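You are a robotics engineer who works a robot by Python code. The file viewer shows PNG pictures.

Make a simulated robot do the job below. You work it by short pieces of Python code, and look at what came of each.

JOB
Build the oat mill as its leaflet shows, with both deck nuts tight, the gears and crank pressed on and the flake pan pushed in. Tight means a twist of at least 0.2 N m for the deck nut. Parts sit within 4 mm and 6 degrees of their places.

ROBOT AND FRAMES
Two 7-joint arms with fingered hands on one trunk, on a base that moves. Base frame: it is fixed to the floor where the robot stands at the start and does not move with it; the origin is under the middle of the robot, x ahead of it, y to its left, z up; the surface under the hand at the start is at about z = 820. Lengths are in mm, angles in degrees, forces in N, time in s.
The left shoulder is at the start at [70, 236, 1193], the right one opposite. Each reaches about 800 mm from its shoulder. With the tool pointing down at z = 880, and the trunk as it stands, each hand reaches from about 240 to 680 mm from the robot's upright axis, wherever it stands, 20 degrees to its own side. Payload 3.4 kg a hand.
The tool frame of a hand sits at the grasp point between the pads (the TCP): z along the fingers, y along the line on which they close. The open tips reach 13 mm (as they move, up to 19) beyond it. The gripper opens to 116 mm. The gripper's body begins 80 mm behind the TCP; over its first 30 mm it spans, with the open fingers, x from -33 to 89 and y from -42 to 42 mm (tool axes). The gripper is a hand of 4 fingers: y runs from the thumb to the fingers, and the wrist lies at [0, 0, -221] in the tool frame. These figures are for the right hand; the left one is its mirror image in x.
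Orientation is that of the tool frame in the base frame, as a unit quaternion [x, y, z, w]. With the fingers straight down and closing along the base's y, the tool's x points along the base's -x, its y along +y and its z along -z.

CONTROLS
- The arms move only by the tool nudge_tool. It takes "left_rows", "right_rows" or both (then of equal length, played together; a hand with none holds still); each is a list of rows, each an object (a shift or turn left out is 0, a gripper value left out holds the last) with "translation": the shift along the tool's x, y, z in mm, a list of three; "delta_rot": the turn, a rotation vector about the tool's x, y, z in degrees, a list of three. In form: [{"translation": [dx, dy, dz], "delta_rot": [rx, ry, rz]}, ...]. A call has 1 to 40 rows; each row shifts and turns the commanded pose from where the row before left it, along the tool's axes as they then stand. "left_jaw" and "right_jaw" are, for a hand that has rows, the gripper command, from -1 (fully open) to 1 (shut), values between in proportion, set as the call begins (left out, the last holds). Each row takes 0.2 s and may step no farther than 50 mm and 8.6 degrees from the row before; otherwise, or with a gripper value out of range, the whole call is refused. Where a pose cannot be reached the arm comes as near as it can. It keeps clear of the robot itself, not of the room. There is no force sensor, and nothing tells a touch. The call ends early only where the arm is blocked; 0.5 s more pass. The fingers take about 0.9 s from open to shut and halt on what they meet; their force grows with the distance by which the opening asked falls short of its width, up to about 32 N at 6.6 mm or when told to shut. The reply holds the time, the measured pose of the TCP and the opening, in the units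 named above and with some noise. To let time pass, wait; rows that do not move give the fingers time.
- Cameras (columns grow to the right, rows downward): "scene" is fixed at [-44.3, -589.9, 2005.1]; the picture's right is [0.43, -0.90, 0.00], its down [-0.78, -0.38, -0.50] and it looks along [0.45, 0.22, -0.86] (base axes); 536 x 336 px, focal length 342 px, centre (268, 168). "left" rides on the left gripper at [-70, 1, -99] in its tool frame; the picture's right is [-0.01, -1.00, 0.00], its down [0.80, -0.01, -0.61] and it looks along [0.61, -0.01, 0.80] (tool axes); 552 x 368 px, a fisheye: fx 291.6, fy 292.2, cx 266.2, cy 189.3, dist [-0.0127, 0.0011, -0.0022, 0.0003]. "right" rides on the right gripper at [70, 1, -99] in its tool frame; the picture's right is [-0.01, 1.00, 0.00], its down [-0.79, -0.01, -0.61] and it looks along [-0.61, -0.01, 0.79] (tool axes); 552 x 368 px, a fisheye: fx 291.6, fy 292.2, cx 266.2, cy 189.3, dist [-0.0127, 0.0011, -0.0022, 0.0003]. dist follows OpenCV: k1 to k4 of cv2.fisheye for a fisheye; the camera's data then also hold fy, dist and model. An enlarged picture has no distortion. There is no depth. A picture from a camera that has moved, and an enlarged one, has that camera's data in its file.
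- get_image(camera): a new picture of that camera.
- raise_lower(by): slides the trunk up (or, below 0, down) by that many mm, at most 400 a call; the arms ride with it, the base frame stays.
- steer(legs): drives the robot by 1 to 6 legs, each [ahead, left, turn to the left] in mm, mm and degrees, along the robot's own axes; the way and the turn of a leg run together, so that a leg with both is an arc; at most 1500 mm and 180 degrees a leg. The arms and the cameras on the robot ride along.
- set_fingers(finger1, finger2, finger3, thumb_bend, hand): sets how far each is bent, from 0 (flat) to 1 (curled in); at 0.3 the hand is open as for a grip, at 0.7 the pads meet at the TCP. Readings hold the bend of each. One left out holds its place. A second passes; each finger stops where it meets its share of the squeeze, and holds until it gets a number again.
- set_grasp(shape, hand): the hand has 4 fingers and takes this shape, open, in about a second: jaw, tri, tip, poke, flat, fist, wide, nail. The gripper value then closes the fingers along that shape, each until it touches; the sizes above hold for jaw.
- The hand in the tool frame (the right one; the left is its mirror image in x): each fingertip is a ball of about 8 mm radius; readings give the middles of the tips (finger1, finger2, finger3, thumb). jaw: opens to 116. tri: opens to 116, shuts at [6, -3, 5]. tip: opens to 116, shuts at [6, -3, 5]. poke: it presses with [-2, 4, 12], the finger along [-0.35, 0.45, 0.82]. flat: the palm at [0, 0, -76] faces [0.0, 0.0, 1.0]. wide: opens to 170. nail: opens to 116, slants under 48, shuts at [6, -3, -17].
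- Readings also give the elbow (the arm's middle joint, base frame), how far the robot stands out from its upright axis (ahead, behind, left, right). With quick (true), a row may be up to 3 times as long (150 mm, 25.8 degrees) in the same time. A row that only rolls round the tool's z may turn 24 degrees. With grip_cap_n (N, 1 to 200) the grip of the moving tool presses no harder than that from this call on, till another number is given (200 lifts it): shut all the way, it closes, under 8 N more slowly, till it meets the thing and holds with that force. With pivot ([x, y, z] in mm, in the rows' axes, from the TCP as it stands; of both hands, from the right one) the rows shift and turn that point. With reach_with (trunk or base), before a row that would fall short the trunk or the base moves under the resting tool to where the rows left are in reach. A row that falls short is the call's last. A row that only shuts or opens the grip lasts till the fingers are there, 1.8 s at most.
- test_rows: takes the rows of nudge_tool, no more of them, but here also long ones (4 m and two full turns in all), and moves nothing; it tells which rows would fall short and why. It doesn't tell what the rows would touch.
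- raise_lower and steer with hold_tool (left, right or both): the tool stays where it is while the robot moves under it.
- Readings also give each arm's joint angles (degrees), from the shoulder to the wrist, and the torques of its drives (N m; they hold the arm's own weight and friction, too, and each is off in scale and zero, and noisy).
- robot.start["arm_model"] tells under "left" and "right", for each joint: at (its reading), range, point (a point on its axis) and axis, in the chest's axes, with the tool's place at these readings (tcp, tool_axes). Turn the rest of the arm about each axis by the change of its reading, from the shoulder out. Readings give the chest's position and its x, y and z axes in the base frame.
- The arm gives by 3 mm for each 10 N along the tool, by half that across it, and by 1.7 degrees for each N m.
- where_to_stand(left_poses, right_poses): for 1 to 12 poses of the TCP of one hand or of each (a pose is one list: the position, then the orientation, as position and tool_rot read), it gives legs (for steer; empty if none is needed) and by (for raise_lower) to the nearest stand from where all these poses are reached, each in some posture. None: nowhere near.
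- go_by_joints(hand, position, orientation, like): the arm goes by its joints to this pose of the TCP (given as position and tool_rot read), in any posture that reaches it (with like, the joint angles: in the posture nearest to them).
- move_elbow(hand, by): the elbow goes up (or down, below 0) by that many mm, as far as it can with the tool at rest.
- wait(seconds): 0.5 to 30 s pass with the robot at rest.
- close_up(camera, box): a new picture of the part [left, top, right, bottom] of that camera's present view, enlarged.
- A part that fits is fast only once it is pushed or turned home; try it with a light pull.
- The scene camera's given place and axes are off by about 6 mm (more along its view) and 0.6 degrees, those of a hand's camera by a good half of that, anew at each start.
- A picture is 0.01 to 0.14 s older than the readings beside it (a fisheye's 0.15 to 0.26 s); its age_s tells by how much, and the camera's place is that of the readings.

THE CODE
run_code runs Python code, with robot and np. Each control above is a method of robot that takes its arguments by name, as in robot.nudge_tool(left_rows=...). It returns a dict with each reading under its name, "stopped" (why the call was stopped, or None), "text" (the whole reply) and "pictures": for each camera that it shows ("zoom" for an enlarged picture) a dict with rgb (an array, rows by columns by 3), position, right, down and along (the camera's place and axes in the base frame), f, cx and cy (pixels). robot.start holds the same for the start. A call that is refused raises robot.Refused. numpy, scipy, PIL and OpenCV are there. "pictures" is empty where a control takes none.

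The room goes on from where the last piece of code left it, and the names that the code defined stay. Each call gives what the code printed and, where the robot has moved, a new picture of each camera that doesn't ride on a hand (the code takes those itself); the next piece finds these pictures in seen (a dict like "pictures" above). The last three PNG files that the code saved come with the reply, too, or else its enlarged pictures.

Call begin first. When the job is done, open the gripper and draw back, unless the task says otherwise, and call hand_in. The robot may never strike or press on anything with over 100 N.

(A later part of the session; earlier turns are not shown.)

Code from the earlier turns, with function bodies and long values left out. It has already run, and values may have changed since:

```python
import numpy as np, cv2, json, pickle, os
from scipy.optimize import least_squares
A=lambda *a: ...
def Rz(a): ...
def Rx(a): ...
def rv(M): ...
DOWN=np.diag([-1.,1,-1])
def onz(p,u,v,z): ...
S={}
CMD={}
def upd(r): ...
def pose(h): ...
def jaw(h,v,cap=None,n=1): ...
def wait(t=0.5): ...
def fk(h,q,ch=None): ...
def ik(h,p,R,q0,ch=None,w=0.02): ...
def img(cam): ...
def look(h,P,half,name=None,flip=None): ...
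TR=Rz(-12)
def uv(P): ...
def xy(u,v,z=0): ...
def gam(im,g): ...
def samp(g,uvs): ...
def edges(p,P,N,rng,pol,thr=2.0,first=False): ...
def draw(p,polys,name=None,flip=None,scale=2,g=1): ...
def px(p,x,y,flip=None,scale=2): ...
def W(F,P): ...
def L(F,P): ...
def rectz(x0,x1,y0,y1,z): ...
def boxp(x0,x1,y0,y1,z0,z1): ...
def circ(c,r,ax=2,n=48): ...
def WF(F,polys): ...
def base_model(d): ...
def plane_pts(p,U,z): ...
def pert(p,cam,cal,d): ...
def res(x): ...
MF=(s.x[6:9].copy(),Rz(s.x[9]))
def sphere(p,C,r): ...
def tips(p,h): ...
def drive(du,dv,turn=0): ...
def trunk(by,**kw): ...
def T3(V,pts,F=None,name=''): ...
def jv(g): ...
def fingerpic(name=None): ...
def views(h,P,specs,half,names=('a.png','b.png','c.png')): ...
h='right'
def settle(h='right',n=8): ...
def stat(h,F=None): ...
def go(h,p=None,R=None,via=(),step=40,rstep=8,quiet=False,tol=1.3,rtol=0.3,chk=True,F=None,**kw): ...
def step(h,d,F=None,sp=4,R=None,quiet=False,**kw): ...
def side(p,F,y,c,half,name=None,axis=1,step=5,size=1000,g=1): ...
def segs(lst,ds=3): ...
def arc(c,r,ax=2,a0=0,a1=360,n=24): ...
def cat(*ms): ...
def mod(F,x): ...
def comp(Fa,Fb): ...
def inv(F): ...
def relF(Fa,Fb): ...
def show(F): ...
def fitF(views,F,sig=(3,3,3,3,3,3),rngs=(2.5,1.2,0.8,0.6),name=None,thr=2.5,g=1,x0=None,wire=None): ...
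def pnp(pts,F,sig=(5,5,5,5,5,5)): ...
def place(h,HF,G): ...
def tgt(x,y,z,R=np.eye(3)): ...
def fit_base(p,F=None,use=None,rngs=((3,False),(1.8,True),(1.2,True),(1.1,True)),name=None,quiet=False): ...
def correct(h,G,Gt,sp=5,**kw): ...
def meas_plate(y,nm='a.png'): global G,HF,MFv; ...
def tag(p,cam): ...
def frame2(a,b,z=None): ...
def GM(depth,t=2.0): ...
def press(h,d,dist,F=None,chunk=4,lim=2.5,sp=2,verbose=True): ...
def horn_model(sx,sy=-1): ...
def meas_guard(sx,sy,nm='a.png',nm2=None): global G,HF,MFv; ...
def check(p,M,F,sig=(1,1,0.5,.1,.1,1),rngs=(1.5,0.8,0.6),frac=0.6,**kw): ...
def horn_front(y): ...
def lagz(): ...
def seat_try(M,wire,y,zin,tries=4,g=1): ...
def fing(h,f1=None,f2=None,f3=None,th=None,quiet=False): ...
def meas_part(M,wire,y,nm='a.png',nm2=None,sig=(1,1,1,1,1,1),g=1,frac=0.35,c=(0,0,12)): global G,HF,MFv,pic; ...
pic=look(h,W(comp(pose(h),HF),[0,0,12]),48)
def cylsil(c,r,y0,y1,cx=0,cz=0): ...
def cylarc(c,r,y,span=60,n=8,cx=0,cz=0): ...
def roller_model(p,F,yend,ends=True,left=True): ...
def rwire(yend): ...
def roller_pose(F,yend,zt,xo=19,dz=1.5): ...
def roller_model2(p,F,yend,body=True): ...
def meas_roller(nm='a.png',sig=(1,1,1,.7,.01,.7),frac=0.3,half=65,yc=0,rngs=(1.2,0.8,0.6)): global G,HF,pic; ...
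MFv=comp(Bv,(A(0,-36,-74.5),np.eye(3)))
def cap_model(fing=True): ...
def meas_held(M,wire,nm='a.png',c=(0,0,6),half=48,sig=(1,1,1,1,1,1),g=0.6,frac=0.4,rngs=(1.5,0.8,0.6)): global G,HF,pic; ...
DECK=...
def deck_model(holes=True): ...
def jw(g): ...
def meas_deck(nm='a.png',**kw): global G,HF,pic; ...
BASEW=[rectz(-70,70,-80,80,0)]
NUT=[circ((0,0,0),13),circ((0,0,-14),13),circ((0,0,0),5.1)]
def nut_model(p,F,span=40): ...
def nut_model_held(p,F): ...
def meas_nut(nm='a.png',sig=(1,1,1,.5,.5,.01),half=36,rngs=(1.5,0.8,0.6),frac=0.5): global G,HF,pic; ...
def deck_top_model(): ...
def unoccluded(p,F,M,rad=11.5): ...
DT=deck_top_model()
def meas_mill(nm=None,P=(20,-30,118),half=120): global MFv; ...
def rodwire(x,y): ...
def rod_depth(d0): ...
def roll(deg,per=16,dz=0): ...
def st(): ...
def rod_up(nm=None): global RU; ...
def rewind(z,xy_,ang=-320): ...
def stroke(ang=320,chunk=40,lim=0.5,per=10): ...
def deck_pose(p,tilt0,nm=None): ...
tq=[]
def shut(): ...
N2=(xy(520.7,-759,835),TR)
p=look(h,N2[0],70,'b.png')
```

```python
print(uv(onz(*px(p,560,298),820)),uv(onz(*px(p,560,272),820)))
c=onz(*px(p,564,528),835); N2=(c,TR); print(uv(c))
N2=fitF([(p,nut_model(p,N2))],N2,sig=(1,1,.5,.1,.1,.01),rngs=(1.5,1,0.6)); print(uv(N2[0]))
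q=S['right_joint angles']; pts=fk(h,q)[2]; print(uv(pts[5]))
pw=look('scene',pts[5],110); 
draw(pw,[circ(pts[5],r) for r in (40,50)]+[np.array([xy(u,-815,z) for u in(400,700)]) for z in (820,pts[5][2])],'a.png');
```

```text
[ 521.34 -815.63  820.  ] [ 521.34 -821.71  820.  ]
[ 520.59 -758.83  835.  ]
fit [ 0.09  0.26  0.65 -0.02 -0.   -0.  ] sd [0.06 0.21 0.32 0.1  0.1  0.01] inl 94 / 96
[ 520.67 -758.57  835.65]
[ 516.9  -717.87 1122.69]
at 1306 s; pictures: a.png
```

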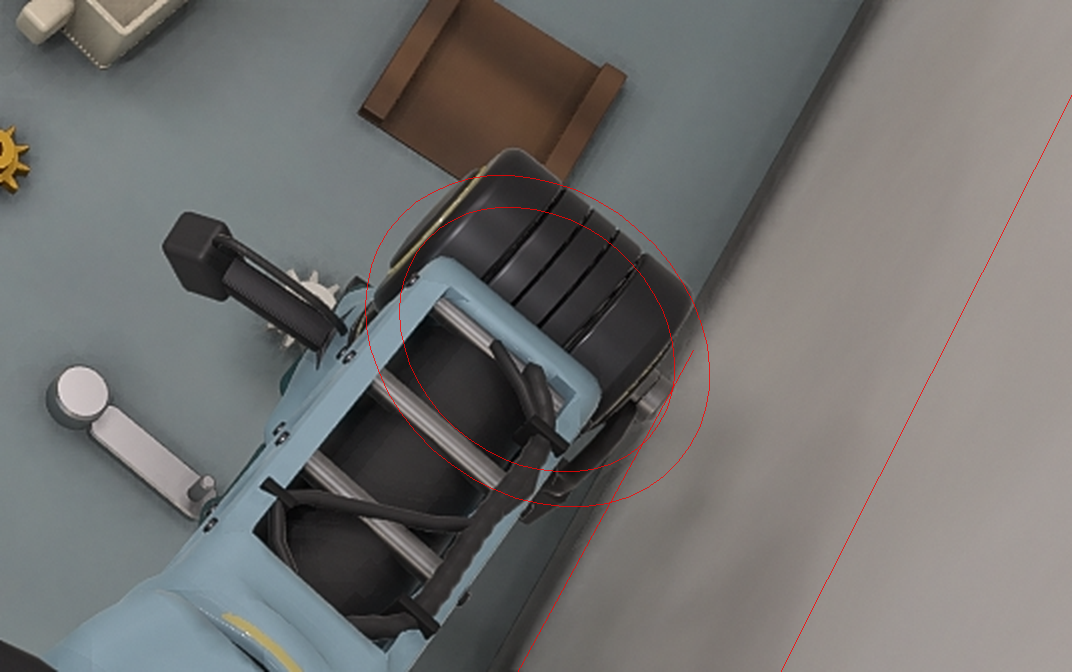

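```python
RN=TR@Rx(-2)@Rz(-90)@DOWN
go(h,W(N2,[0,0,25]),RN,step=12)
go(h,W(N2,[0,0,-1]),RN,step=8,tol=0.8)
p=look(h,W(N2,[0,0,-5]),40)
N2=check(p,nut_model(p,N2),N2,sig=(1,1,1,.1,.1,.01),rngs=(1.8,1,0.6),name='a.png',wire=NUT,g=0.6,frac=0.6); HF=relF(p['tool'],N2); print(show(HF))
if abs(HF[0][0])>1.2 or HF[0][2]>0: step(h,[HF[0][0],HF[0][1],HF[0][2]+1],pose(h),sp=1)
shut(); wait(0.5)
step(h,[0,2,10],sp=3); HF=(A(0,0.5,-3),DOWN); meas_nut('b.png',sig=(1,1,1,1,1,.01))
```

```text
right at [ 520.35 -759.82  861.5 ] err [-0.33 -1.25  0.85] rot [-0.5   0.25 -0.02] gap 43.8 q [ 39  67 -58  53  83 -66 -18] elb [ 269. -635. 1209.]
right at [ 521.61 -757.61  832.6 ] err [ 0.94  0.97 -2.05] rot [-0.12 -0.04 -0.18] gap 44.0 q [ 39  63 -58  46  83 -63 -21] elb [ 275. -620. 1192.]
fit [ 0.53  0.31 -0.76 -0.01 -0.    0.  ] sd [0.06 0.18 0.25 0.1  0.1  0.01] inl 96 / 96
[-0.26 -0.51 -0.95] [-126.29 -126.06    2.03]
right at [ 520.49 -755.19  841.8 ] err [-0.19  1.38 -2.85] rot [-0.02 -0.13 -0.09] gap 0.4
fit [-0.13  0.53 -0.71 -0.37  0.79 -0.  ] sd [0.34 0.08 0.44 0.78 0.77 0.01] inl 56 / 56
t 1315.2 in tool [ 0.13  1.03 -2.29] [-0.37  0.79 -0.  ] mill [  50.64 -355.62   -5.85]
at 1315 s; pictures: scene, a.png, b.png
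```

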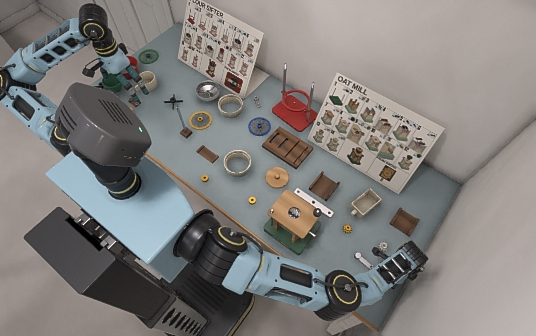

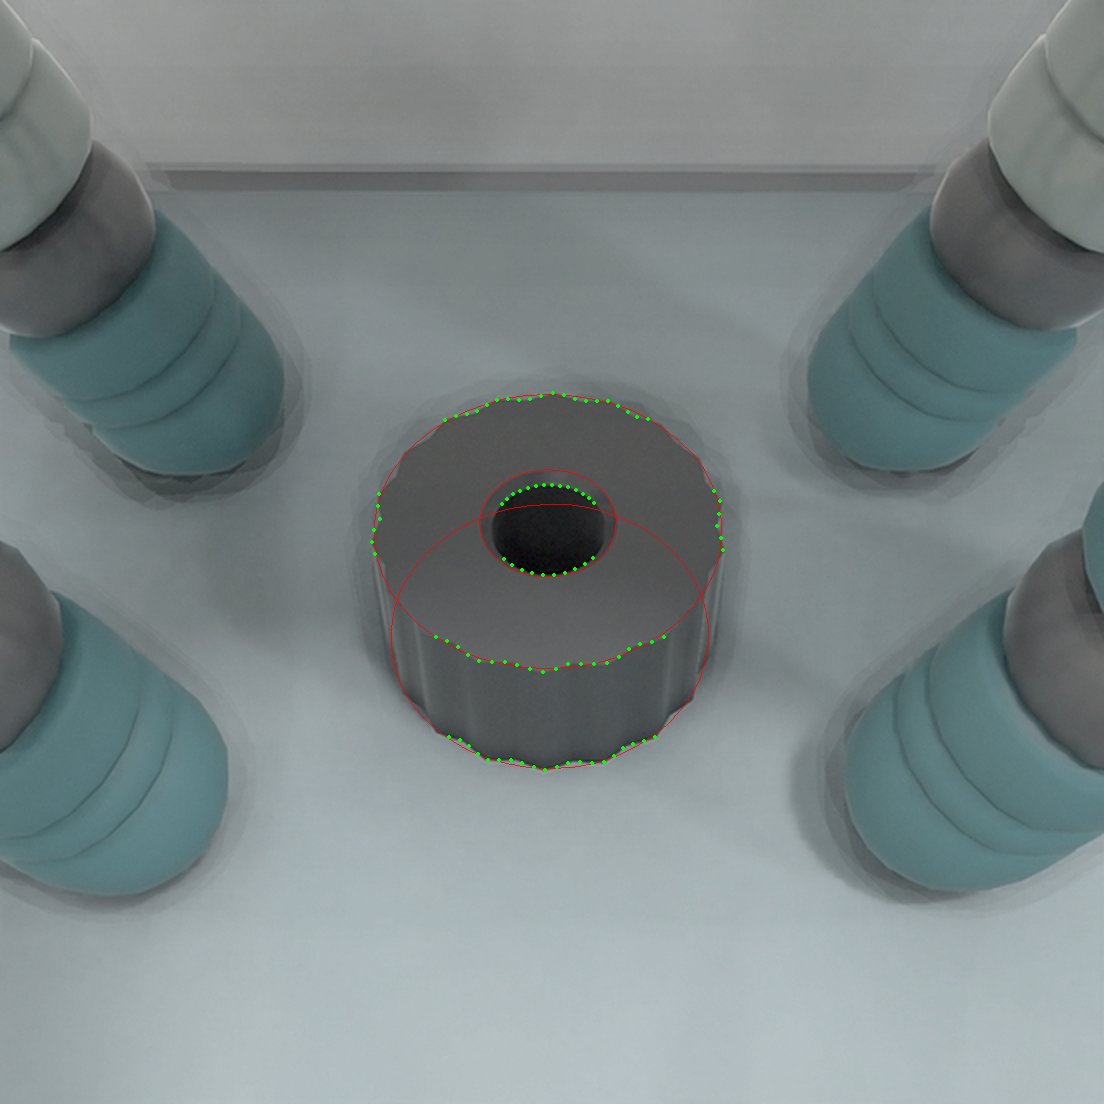

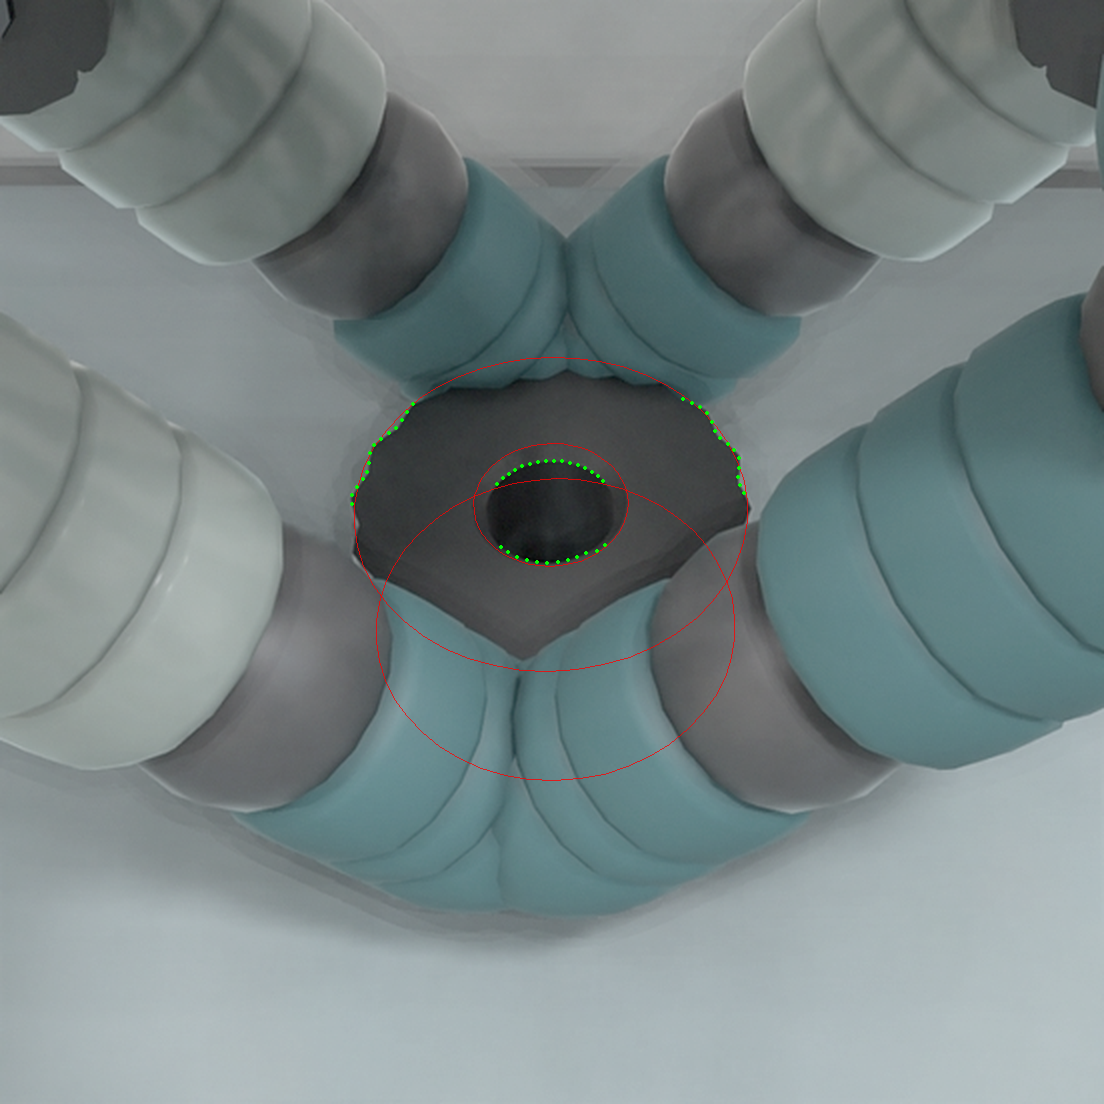

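```python
go(h,W(MF,[-42,60,185]),MF[1]@DOWN,via=[(xy(515,-700,900),None),(xy(500,-600,1040),MF[1]@Rz(-60)@DOWN)],step=25,F=MF)
meas_nut()
pp,R=place(h,(HF[0],DOWN),tgt(-42,60,154))
go(h,pp,R,F=MF,tol=0.8,step=10)
p=meas_mill('a.png',P=(-10,30,118)); G=comp(p['tool'],HF); print(L(MFv,G[0]),L(MF,G[0]))
p=look(h,W(MF,[-42,60,50]),50); draw(p,WF(MF,rodwire(-42,60))+WF(MF,BASEW),'b.png');
```

```text
right at [-42.26  60.97 186.11] err [-0.26  0.97  1.11] rot [-0.25 -0.2   0.03] gap 0.4 q [  50   60  -58  139   74 -102  -19] elb [ 304. -614. 1204.]
fit [ 0.18  0.56 -0.08 -0.37  0.03  0.  ] sd [0.34 0.07 0.42 0.47 0.46 0.01] inl 55 / 56
t 1323.4 in tool [-0.05  1.59 -2.21] [-0.74  0.82  0.  ] mill [-42.04  62.72 188.9 ]
right at [-41.86  58.5  152.11] err [0.2  0.09 0.32] rot [ 0.24  0.09 -0.09] gap 0.4 q [ 46  61 -61 137  68 -97 -21] elb [ 296. -616. 1200.]
fit [-0.47  0.85  0.39 -0.    0.01 -0.07] sd [0.09 0.15 0.14 0.05 0.05 0.08] inl 78 / 118
[-41.61  59.17 153.58] [-42.01  60.07 153.98]
at 1327 s; pictures: scene, a.png, b.png
```

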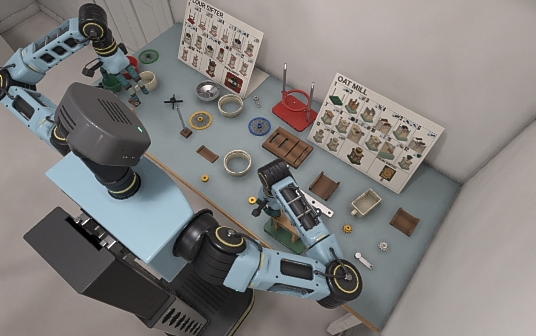

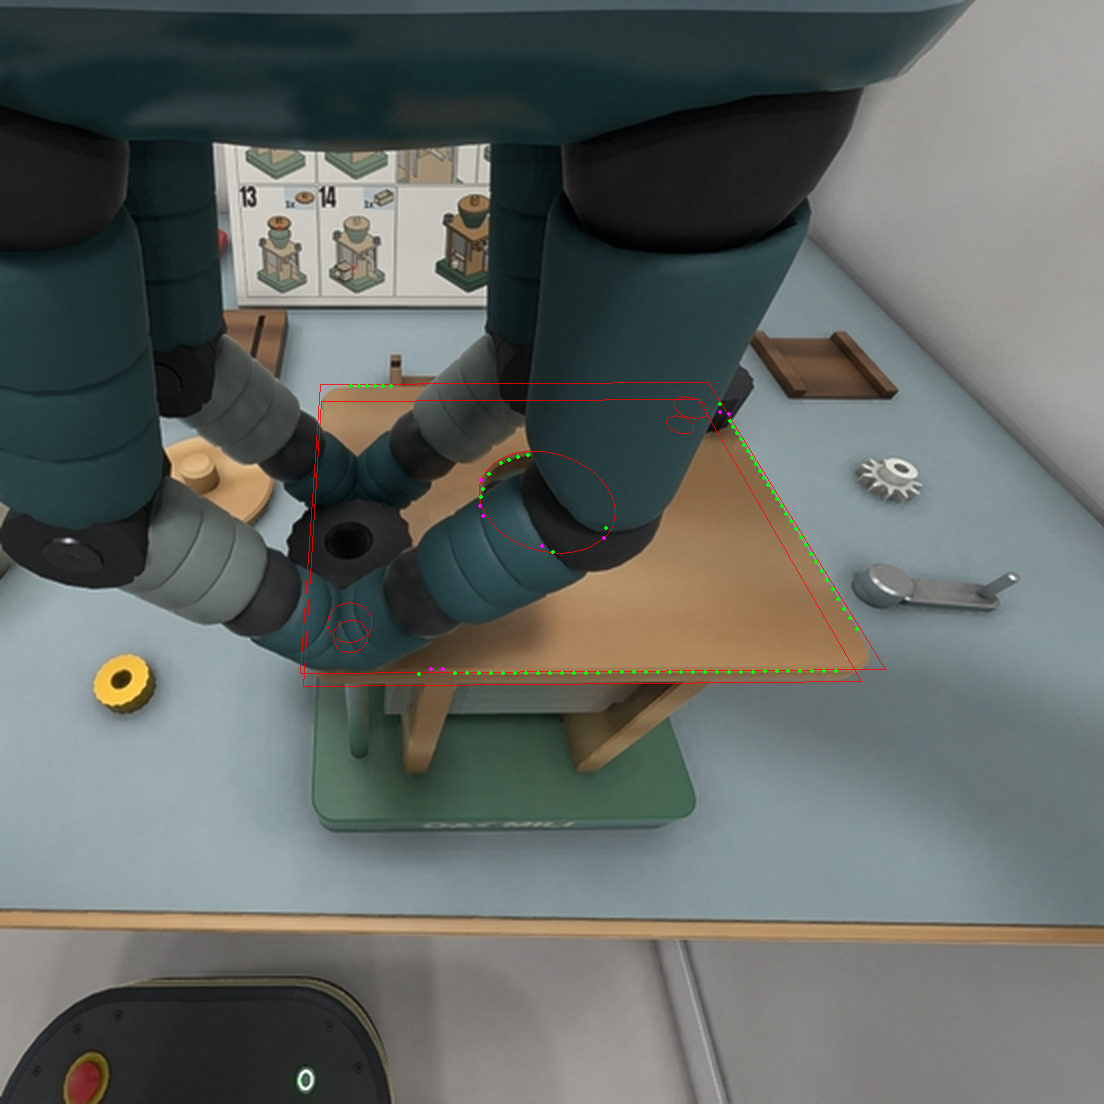

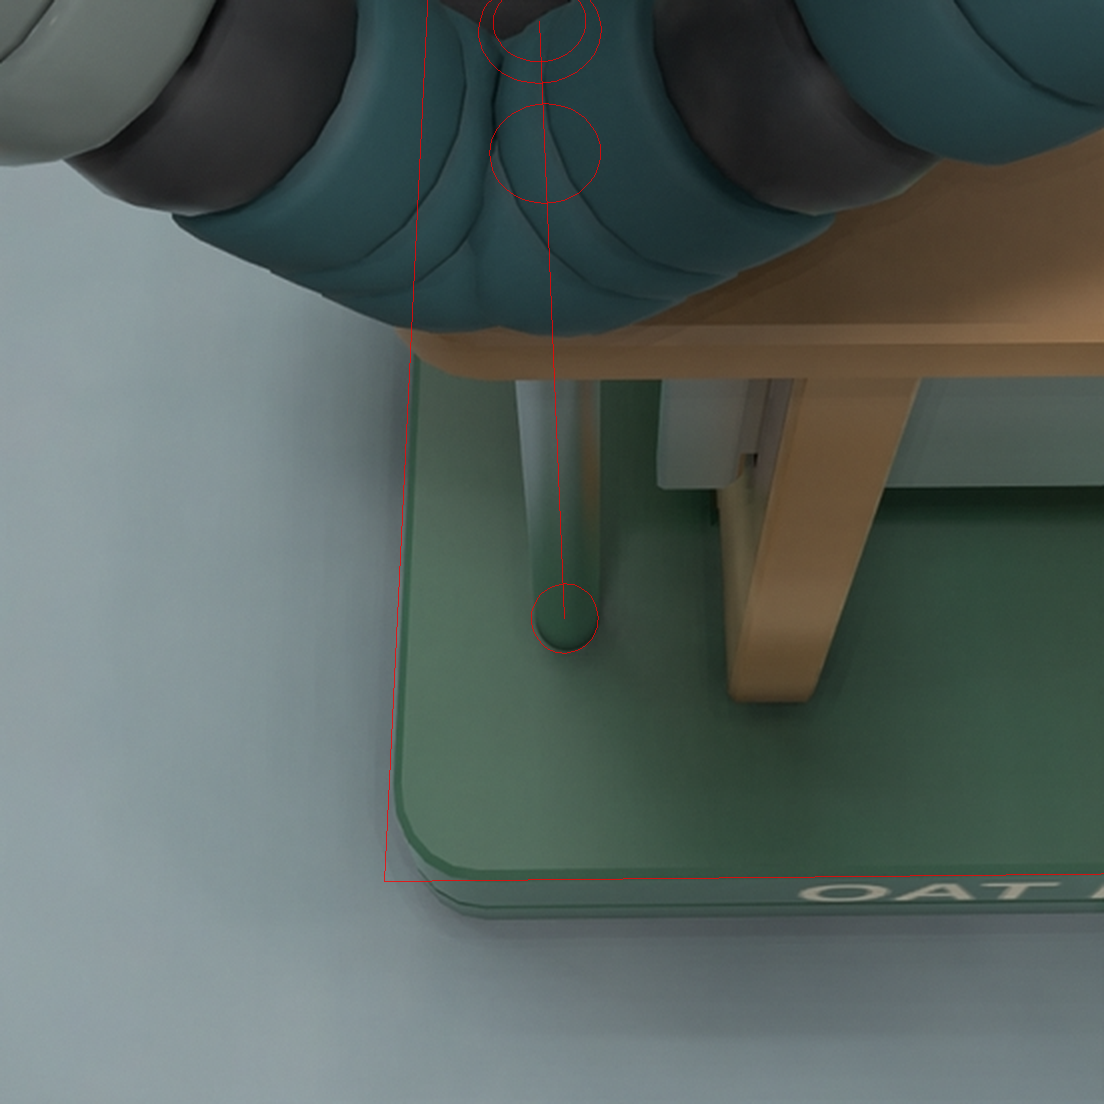

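```python
press(h,[0,0,-1],14,chunk=2,lim=2,sp=1)
meas_nut(frac=0.4)
if L(MF,G[0])[2]<142:
    for i in range(4):
        step(h,[0,0,-1.5],MF,sp=1); meas_nut(frac=0.4)
        if L(MF,G[0])[2]<138.6 and (lagz()>1.3 or HF[0][2]<-3.2): break
    HF=(HF[0],DOWN); RU=-2.9; rod_up()
    roll(176); st(); RU=-2.3; rod_up('b.png')
```

```text
pressed 14 lags [-1.5, -0.7, -0.4, -0.7, -1.5, -1.6, -0.2]
right at [-42.5   57.65 137.81] err [-0.45 -0.76  0.02] rot [ 0.22  0.14 -0.09] gap 0.4
fit [ 0.22  0.13 -0.23 -0.09  0.15 -0.  ] sd [0.34 0.08 0.41 0.47 0.46 0.01] inl 48 / 56
t 1331.8 in tool [-0.27  1.71 -1.97] [-0.83  0.97  0.  ] mill [-42.53  60.   139.31]
right at [-42.29  58.61 134.21] err [-0.24  0.2  -2.08] rot [ 0.23  0.02 -0.09] gap 0.4
fit [-0.2   0.01  0.13 -0.01  0.2  -0.  ] sd [0.35 0.08 0.42 0.47 0.47 0.01] inl 46 / 56
t 1332.8 in tool [-0.08  1.72 -2.1 ] [-0.83  1.17  0.  ] mill [-42.18  60.01 137.35]
right at [-41.56  57.54 134.51] err [ 0.49 -0.87 -0.28] rot [ 0.23  0.02 -0.09] gap 0.4
fit [ 0.03  0.04  0.7  -0.    0.17 -0.  ] sd [0.35 0.08 0.41 0.47 0.47 0.01] inl 44 / 56
t 1334.2 in tool [-0.13  1.77 -2.8 ] [-0.84  1.34 -0.  ] mill [-41.87  60.58 137.6 ]
right at [-41.66  57.52 134.11] err [ 0.4  -0.89  0.82] rot [ 0.23  0.02 -0.09] gap 0.4
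fit [-0.05  0.02  0.52 -0.01  0.13  0.  ] sd [0.35 0.08 0.41 0.47 0.47 0.01] inl 46 / 56
t 1335.3 in tool [-0.09  1.8  -3.33] [-0.85  1.47 -0.  ] mill [-41.99  60.54 137.73]
rod tip over nut top -2.68 nut top [-42.36  60.47 138.05]
at [-41.7   61.69 134.51] err [0.35 3.28 1.22] rot [0.01 0.11 0.05] q7 149.3 tq7 0.2 gap 0.4
rod tip over nut top -2.11 nut top [-41.66  60.94 137.99]
at 1338 s; pictures: scene, a.png, b.png
```

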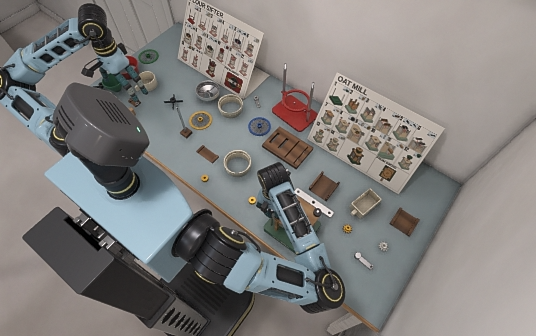

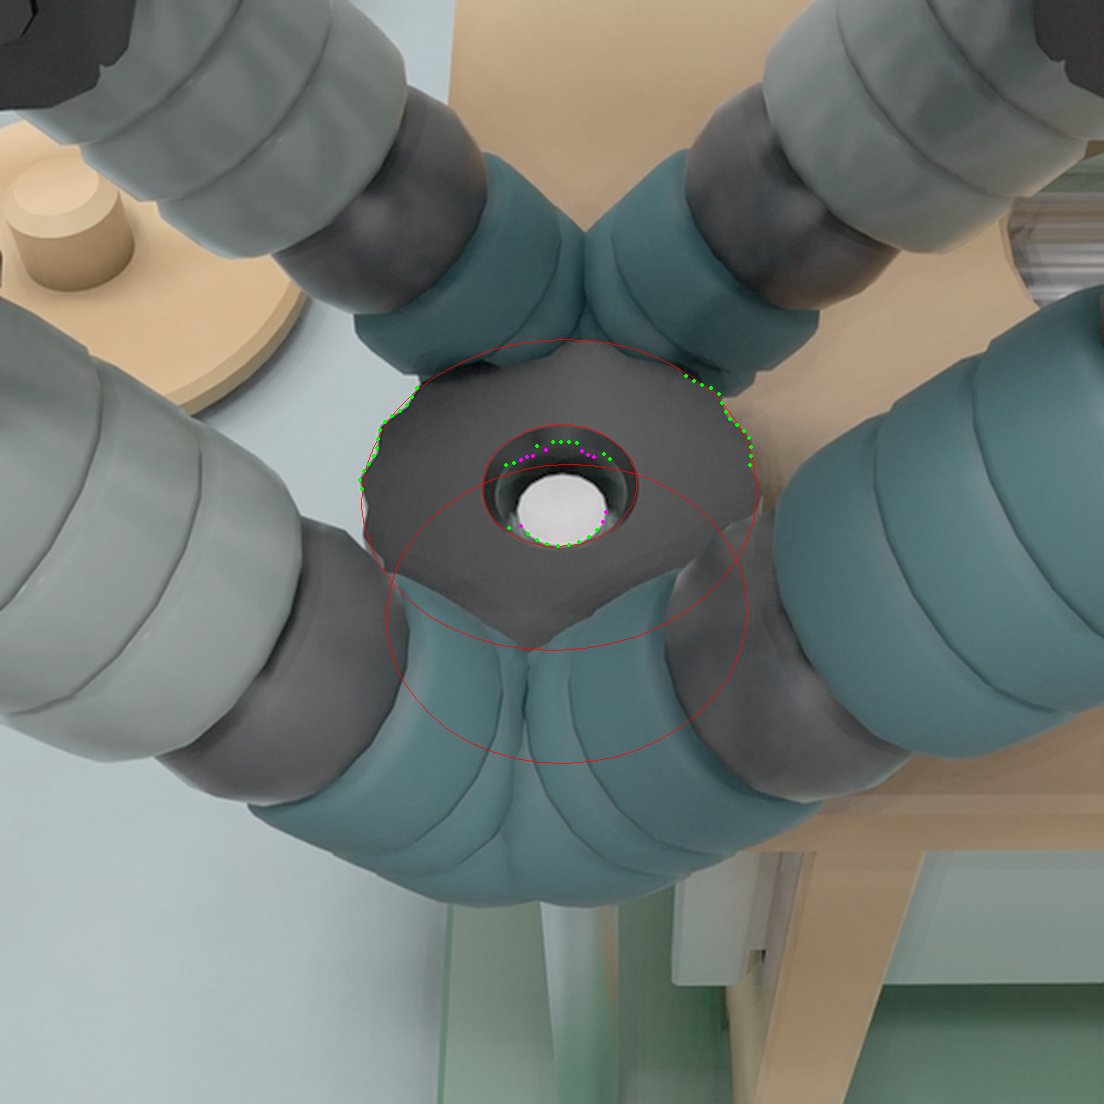

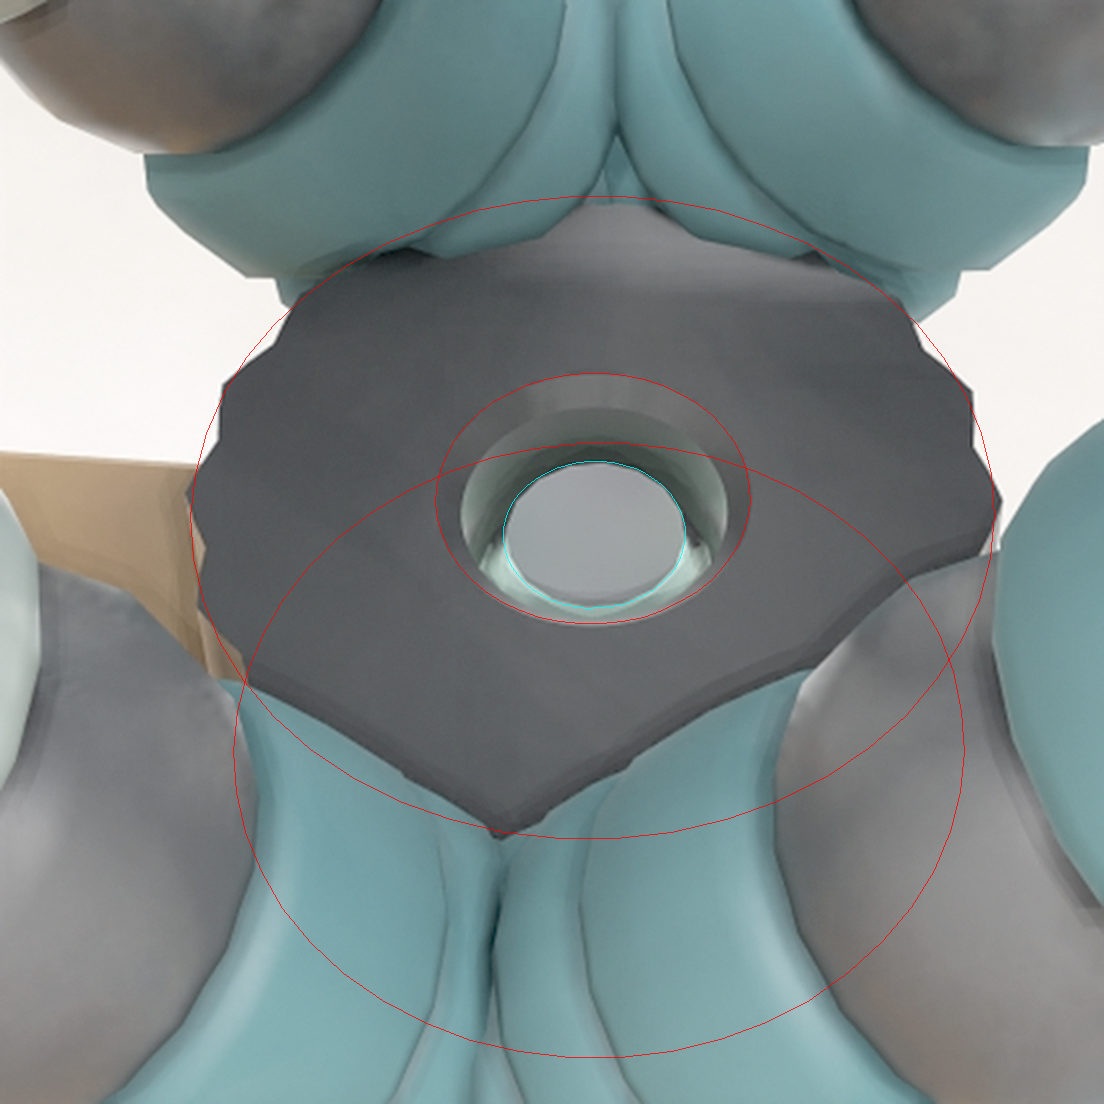

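```python
XY2=(-41.9,60.3)
for i in range(3):
    rewind(133.3,XY2,-306)
    stroke(306,chunk=102,per=17); HF=(A(0,0.5,L(MF,pose(h)[0])[2]-(135.6-RU-1.06)),DOWN); RU+=1.06; rod_up('a.png')
```

```text
right gap 27.7 tips [[19.7, 20.7, 4.3], [-19.0, 22.2, 3.8], [-19.1, -22.8, 4.2], [17.9, -21.3, 4.7]]
turned 306 tq [0.24, 0.18, 0.18] tips [[18.8, 3.8, 3.1], [-18.8, 2.9, 2.1], [-19.1, -3.5, 2.4], [19.0, -1.5, 1.6]]
at [-41.67  60.07 129.91] err [ 0.23 -0.23 -3.39] rot [ 0.14  0.34 -0.06] q7 149.3 tq7 0.18 gap 0.0
rod tip over nut top -1.07 nut top [-41.71  59.5  136.42]
right gap 26.0 tips [[19.5, 20.7, 3.8], [-19.2, 20.7, 4.8], [-19.7, -21.4, 4.2], [18.3, -20.5, 5.3]]
turned 306 tq [0.2, 0.21, 0.23] tips [[19.7, 5.1, 3.9], [-19.2, 2.7, 4.0], [-19.4, -3.1, 4.3], [19.3, -0.9, 2.3]]
at [-42.56  60.9  131.01] err [-0.66  0.6  -2.29] rot [0.14 0.45 0.05] q7 149.1 tq7 0.23 gap 0.0
rod tip over nut top -0.12 nut top [-41.54  60.37 135.75]
right gap 27.5 tips [[18.5, 21.3, 5.2], [-18.8, 22.3, 4.3], [-19.2, -22.3, 3.6], [18.5, -21.0, 5.2]]
turned 306 tq [0.21, 0.12, 0.18] tips [[19.3, 3.3, 3.8], [-19.3, 2.2, 1.3], [-18.2, -4.8, 2.6], [18.2, -1.9, 1.7]]
at [-42.51  59.18 130.41] err [-0.61 -1.12 -2.89] rot [ 0.01  0.11 -0.06] q7 148.7 tq7 0.18 gap 0.2
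rod tip over nut top 0.98 nut top [-41.47  59.7  134.52]
at 1379 s; pictures: scene, a.png
```

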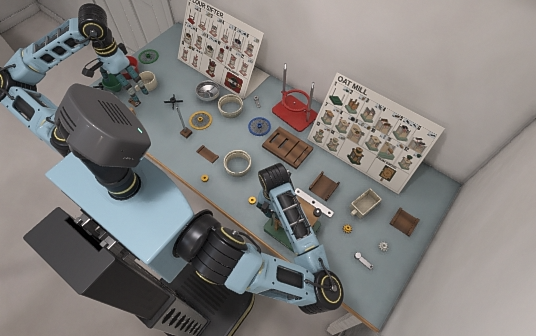

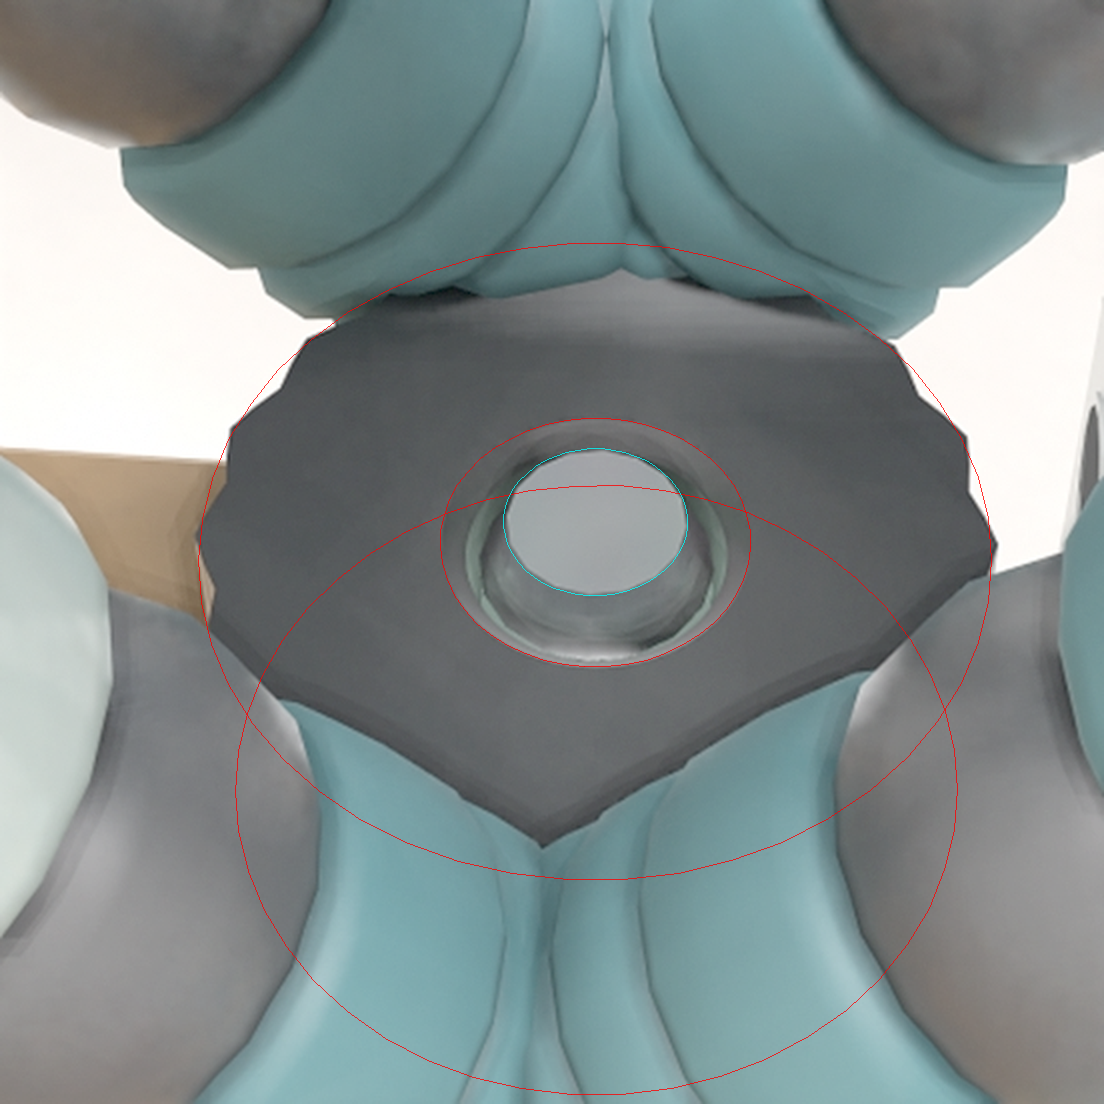

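```python
def knurl(p,F):
    """phase (deg, mod 20) of the knurl points in the mill frame, and the fit's amplitude"""
    th=np.radians(np.arange(0,360,1.0)); N=np.c_[np.cos(th),np.sin(th),0*th]; P=N*12.9
    c=L(F,p['position']); a=np.arctan2(c[1],c[0]); d=np.abs(np.degrees((th-a+np.pi)%(2*np.pi)-np.pi)); k=(d>95)&(d<KV)
    U,off=edges(p,W(F,P[k]),N[k]@F[1].T,1.0,0,thr=3); ok=~np.isnan(off); t=th[k][ok]
    if ok.sum()<20: return np.nan,0
    M=np.c_[np.cos(18*t),np.sin(18*t),np.ones(len(t)),np.cos(t),np.sin(t)]
    x=least_squares(lambda x:M@x-off[ok],np.zeros(5),loss='cauchy',f_scale=0.08).x
    return np.degrees(np.arctan2(x[1],x[0]))/18%20,np.hypot(x[0],x[1])
KV=140
def nut_now(c0,half=18):
    import io,contextlib
    p=look(h,c0-A(0,0,2),half); F0=(c0,MF[1]); c=L(F0,p['position']); a=np.degrees(np.arctan2(c[1],c[0]))
    with contextlib.redirect_stdout(io.StringIO()):
        M=cat(arc((0,0,0),12.9,2,a+90,a+135,20),arc((0,0,0),12.9,2,a-135,a-90,20),arc((0,0,RU),3,2,0,360,20))
        F1=fitF([(p,M)],F0,sig=(1,1,.5,.01,.01,.01),rngs=(1.8,1.0,0.5),thr=1.5)
    return p,F1
def stroke2(xy_,ang,chunk=27,per=9,lim=0.6,close=shut,stop_stuck=2):
    global RU,pic
    close(); c0=W(MF,[xy_[0],xy_[1],135.5-RU]); p,F1=nut_now(c0); ph,am=knurl(p,F1); a=0; out=[]; stuck=0
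    while a<ang-1e-6:
        roll(chunk,per=per); a+=chunk; tq=S[h+'_joint torques'][6]
        p,F1=nut_now(F1[0]); ph2,am=knurl(p,F1); slip=((ph2-ph+chunk)+10)%20-10; ph=ph2
        out.append((a,tq,round(float(slip),1),round(float(am),2)))
        if abs(slip)<2: RU+=1.25*chunk/360
        else: stuck+=1
        if tq>lim or stuck>=stop_stuck: break
    pic=p; print('angle,torque,slip,amp',out,'tips',S['right_fingertips']); st(); return a
rewind(133.0,XY2,-306); last=stroke2(XY2,297)
HF=(A(0,0.5,L(MF,pose(h)[0])[2]-(135.6-RU)),DOWN); rod_up('a.png');
```

```text
right gap 26.4 tips [[18.8, 22.3, 4.7], [-19.7, 20.6, 5.6], [-19.0, -21.6, 5.7], [18.4, -20.5, 5.4]]
angle,torque,slip,amp [(27, 0.14, 0.7, 0.26), (54, 0.23, -0.0, 0.26), (81, 0.21, 0.3, 0.26), (108, 0.2, 0.6, 0.25), (135, 0.19, -0.3, 0.26), (162, 0.19, -0.1, 0.25), (189, 0.17, 0.2, 0.25), (216, 0.18, -0.0, 0.27), (243, 0.26, 0.1, 0.25), (270, 0.21, 0.0, 0.26), (297, 0.17, 6.6, 0.26)] tips [[19.5, 6.7, 5.6], [-19.2, 3.6, 3.3], [-19.3, -3.4, 2.5], [18.8, 1.3, 1.6]]
at [-42.45  59.91 132.51] err [-0.55 -0.39 -0.49] rot [0.11 0.12 0.11] q7 139.8 tq7 0.17 gap 0.0
rod tip over nut top 2.69 nut top [-40.52  60.59 134.37]
at 1400 s; pictures: scene, a.png
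```

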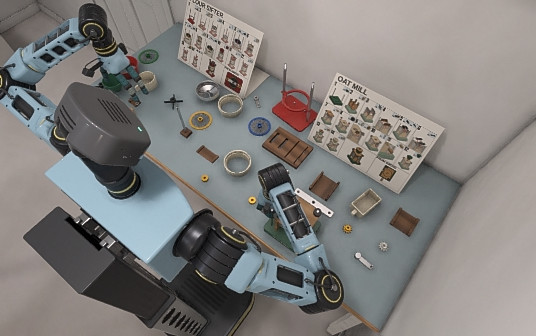

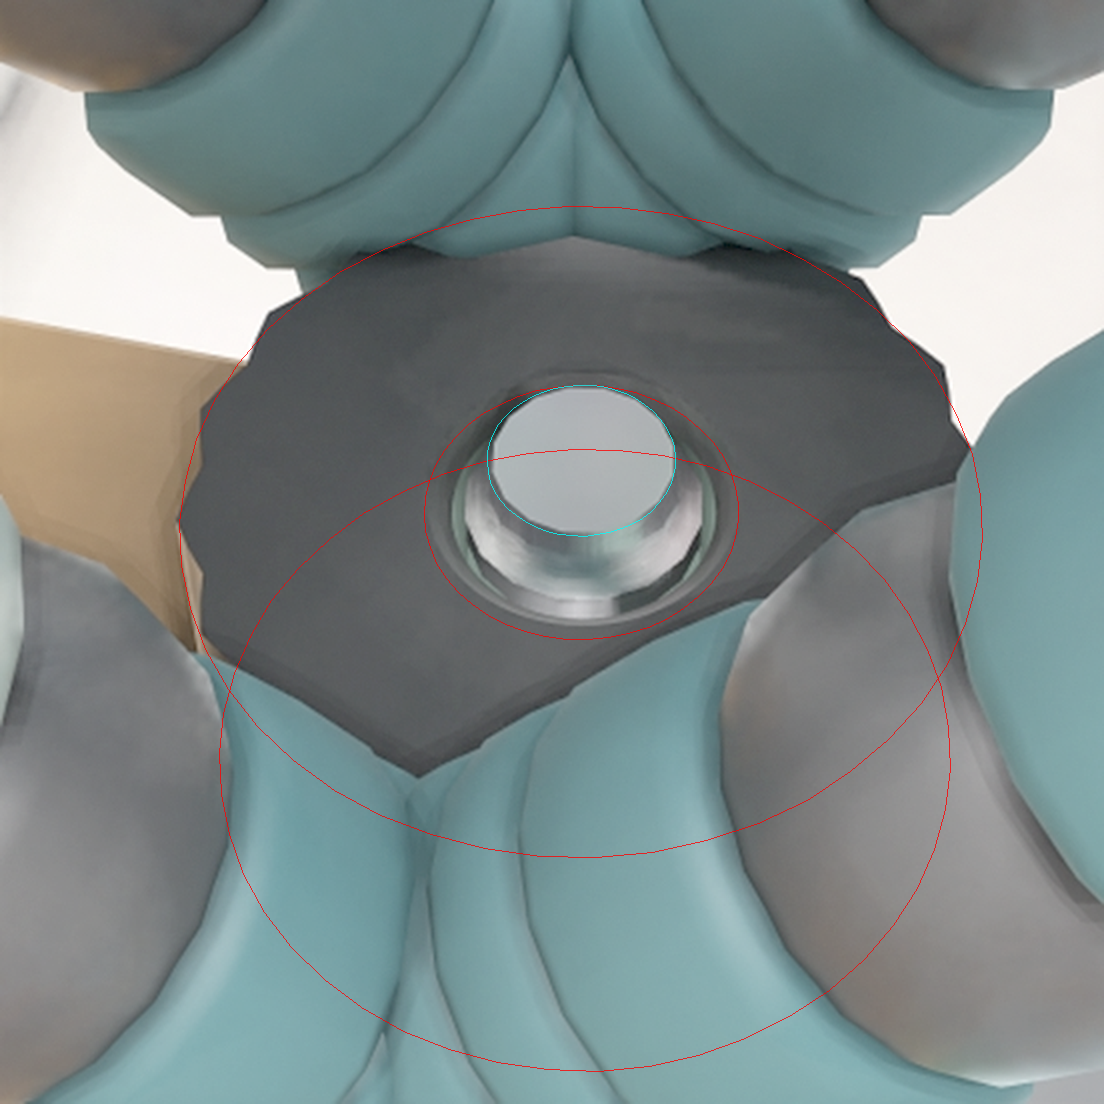

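```python
RU=2.0
jaw(h,jv(42)); step(h,[0,0,22],MF,sp=6,quiet=True); roll(-200,per=22)
def nut_pose(c,yaw,dz=0,xo=19): return comp((c,MF[1]),(Rz(yaw)@A(xo,0,dz),Rz(yaw)@DOWN))
NC=W(MF,[XY2[0],XY2[1],133.5])
print(rv(MF[1].T@CMD[h][1]@DOWN))
YAW=25
go(h,*nut_pose(NC,YAW,20),F=MF); go(h,*nut_pose(NC,YAW,0.5),F=MF,step=6,tol=0.8)
def nut_fit(c0,nm=None,half=26):
    p=look(h,c0-A(0,0,4),half); F0=(c0,MF[1]); c=L(F0,p['position']); a=np.degrees(np.arctan2(c[1],c[0]))
    M=cat(arc((0,0,0),12.9,2,a+135,a+225,24),arc((0,0,0),12.9,2,a-40,a+40,20),arc((0,0,-14),12.9,2,a-35,a+35,20),arc((0,0,RU),3,2,0,360,20))
    F1=fitF([(p,M)],F0,sig=(1,1,1,.01,.01,.01),rngs=(1.8,1.0,0.5),thr=1.5,name=nm,wire=NUT,g=0.6); return p,F1
p,F1=nut_fit(NC,'a.png'); print(L(MF,F1[0]),L(p['tool'],F1[0]))
```

```text
right gap 42.9 tips [[18.0, 28.5, 4.5], [-18.9, 29.7, 3.6], [-19.0, -30.0, 4.5], [18.8, -28.8, 4.7]]
[ 0.  0. 33.]
right at [-25.32  68.43 152.41] err [-0.64  0.1  -1.09] rot [0.09 0.24 0.28] gap 43.1 q [ 50  57 -64 133  70 -98 -46] elb [ 311. -605. 1195.]
right at [-23.75  67.73 130.91] err [ 0.93 -0.6  -3.09] rot [-0.21 -0.14  0.06] gap 43.1 q [ 48  57 -66 132  66 -95 -47] elb [ 308. -606. 1189.]
fit [ 0.11 -0.36 -0.67  0.   -0.   -0.  ] sd [0.12 0.08 0.27 0.01 0.01 0.01] inl 84 / 84
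[-41.79  59.94 132.83] [19.73  0.57 -0.97]
at 1412 s; pictures: scene, a.png
```

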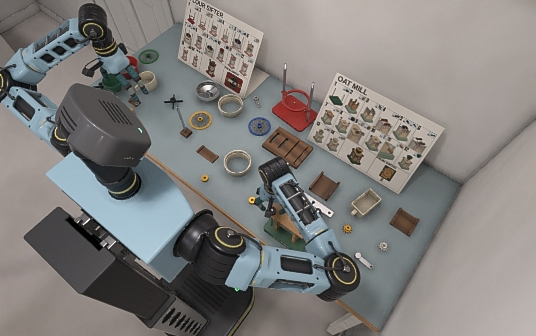

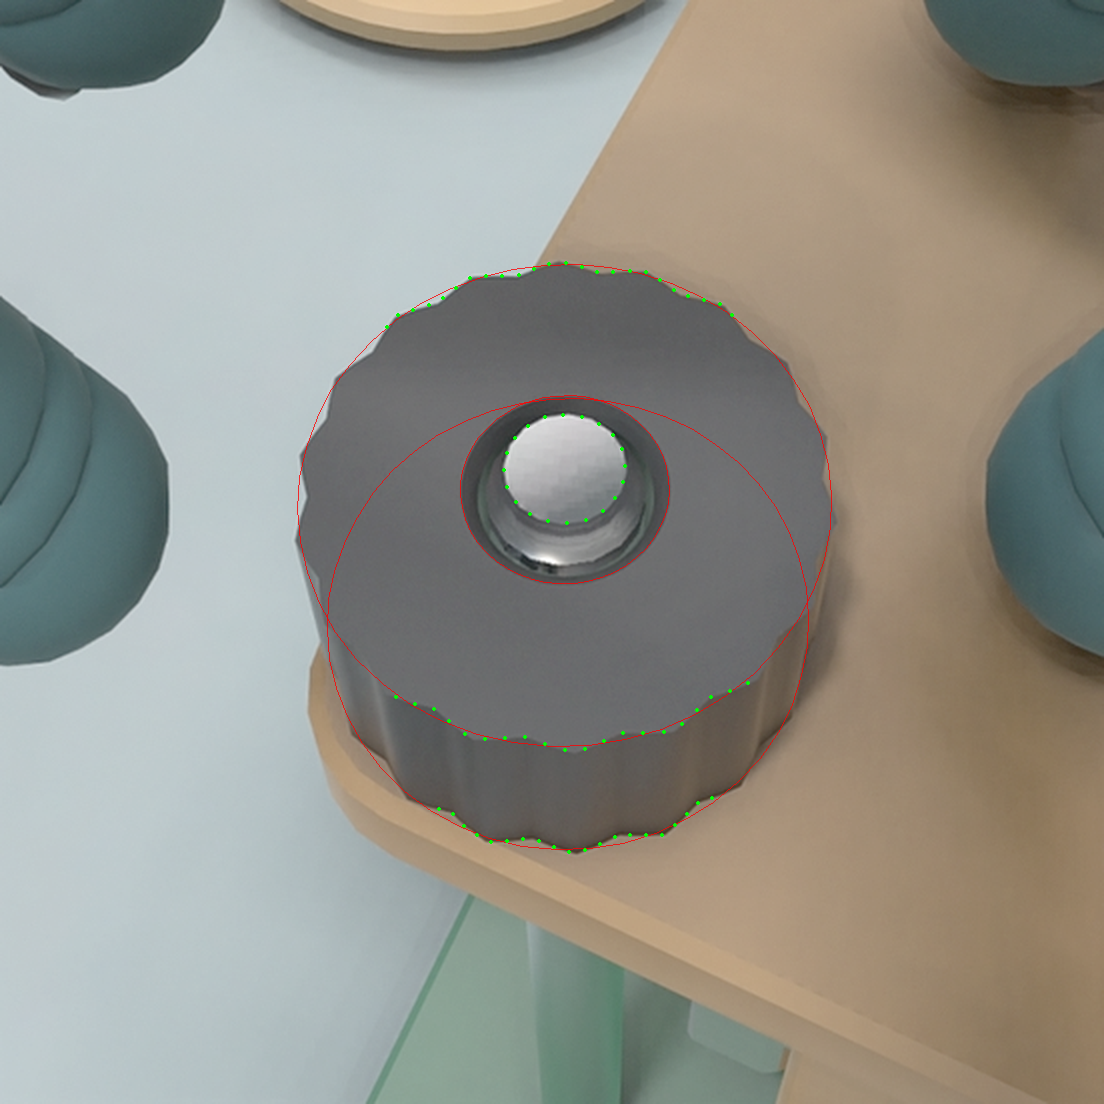

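```python
import inspect
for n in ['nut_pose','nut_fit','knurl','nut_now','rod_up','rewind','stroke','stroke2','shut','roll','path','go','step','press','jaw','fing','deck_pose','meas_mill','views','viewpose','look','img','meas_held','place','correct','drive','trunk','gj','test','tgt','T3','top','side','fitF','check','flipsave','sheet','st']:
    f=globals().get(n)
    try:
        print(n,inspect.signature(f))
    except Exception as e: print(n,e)
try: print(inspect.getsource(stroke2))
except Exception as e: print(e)
st()
print(NC,XY2,RU,KV)
```

```text
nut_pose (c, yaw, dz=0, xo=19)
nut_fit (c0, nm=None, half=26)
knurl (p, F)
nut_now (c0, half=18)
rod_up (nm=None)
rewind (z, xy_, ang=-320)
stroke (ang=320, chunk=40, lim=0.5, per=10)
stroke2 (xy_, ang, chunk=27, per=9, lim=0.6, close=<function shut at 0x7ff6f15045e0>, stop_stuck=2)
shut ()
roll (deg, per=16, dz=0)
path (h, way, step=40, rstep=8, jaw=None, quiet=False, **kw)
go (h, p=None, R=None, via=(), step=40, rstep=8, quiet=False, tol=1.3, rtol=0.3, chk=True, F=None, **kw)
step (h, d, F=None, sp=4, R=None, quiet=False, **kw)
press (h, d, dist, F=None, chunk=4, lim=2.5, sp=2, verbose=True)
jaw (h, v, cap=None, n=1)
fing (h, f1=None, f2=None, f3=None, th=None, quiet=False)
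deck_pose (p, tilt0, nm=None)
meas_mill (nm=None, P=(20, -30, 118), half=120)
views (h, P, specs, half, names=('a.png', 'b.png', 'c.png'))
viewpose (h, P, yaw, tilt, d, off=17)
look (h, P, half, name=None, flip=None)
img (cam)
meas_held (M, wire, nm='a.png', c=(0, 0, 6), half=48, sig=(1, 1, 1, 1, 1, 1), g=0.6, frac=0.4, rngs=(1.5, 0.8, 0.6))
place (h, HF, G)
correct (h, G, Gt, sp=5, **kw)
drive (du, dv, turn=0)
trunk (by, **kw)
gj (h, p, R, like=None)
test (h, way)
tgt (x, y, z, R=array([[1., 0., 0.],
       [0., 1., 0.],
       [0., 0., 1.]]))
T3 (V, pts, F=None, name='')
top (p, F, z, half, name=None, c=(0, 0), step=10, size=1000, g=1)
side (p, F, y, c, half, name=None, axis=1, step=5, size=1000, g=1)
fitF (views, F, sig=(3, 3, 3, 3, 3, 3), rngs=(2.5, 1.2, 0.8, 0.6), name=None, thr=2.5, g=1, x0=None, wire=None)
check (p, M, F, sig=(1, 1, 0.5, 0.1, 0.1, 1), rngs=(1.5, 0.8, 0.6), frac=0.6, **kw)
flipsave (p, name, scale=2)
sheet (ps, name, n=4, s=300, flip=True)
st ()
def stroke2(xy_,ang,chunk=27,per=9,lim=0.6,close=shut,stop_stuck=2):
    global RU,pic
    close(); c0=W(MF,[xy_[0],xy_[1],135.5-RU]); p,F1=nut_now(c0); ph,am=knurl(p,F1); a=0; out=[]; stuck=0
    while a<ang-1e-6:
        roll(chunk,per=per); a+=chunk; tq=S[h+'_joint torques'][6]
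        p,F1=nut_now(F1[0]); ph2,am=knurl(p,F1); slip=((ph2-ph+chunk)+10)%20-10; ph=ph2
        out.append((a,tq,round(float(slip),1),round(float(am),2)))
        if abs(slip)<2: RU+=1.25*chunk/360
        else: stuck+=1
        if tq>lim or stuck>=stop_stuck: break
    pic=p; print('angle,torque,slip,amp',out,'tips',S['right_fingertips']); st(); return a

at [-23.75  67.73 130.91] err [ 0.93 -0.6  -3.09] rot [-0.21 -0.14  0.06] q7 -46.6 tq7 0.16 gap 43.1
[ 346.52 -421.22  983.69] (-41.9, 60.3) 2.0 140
at 1412 s; pictures: none, as the robot has not moved
```

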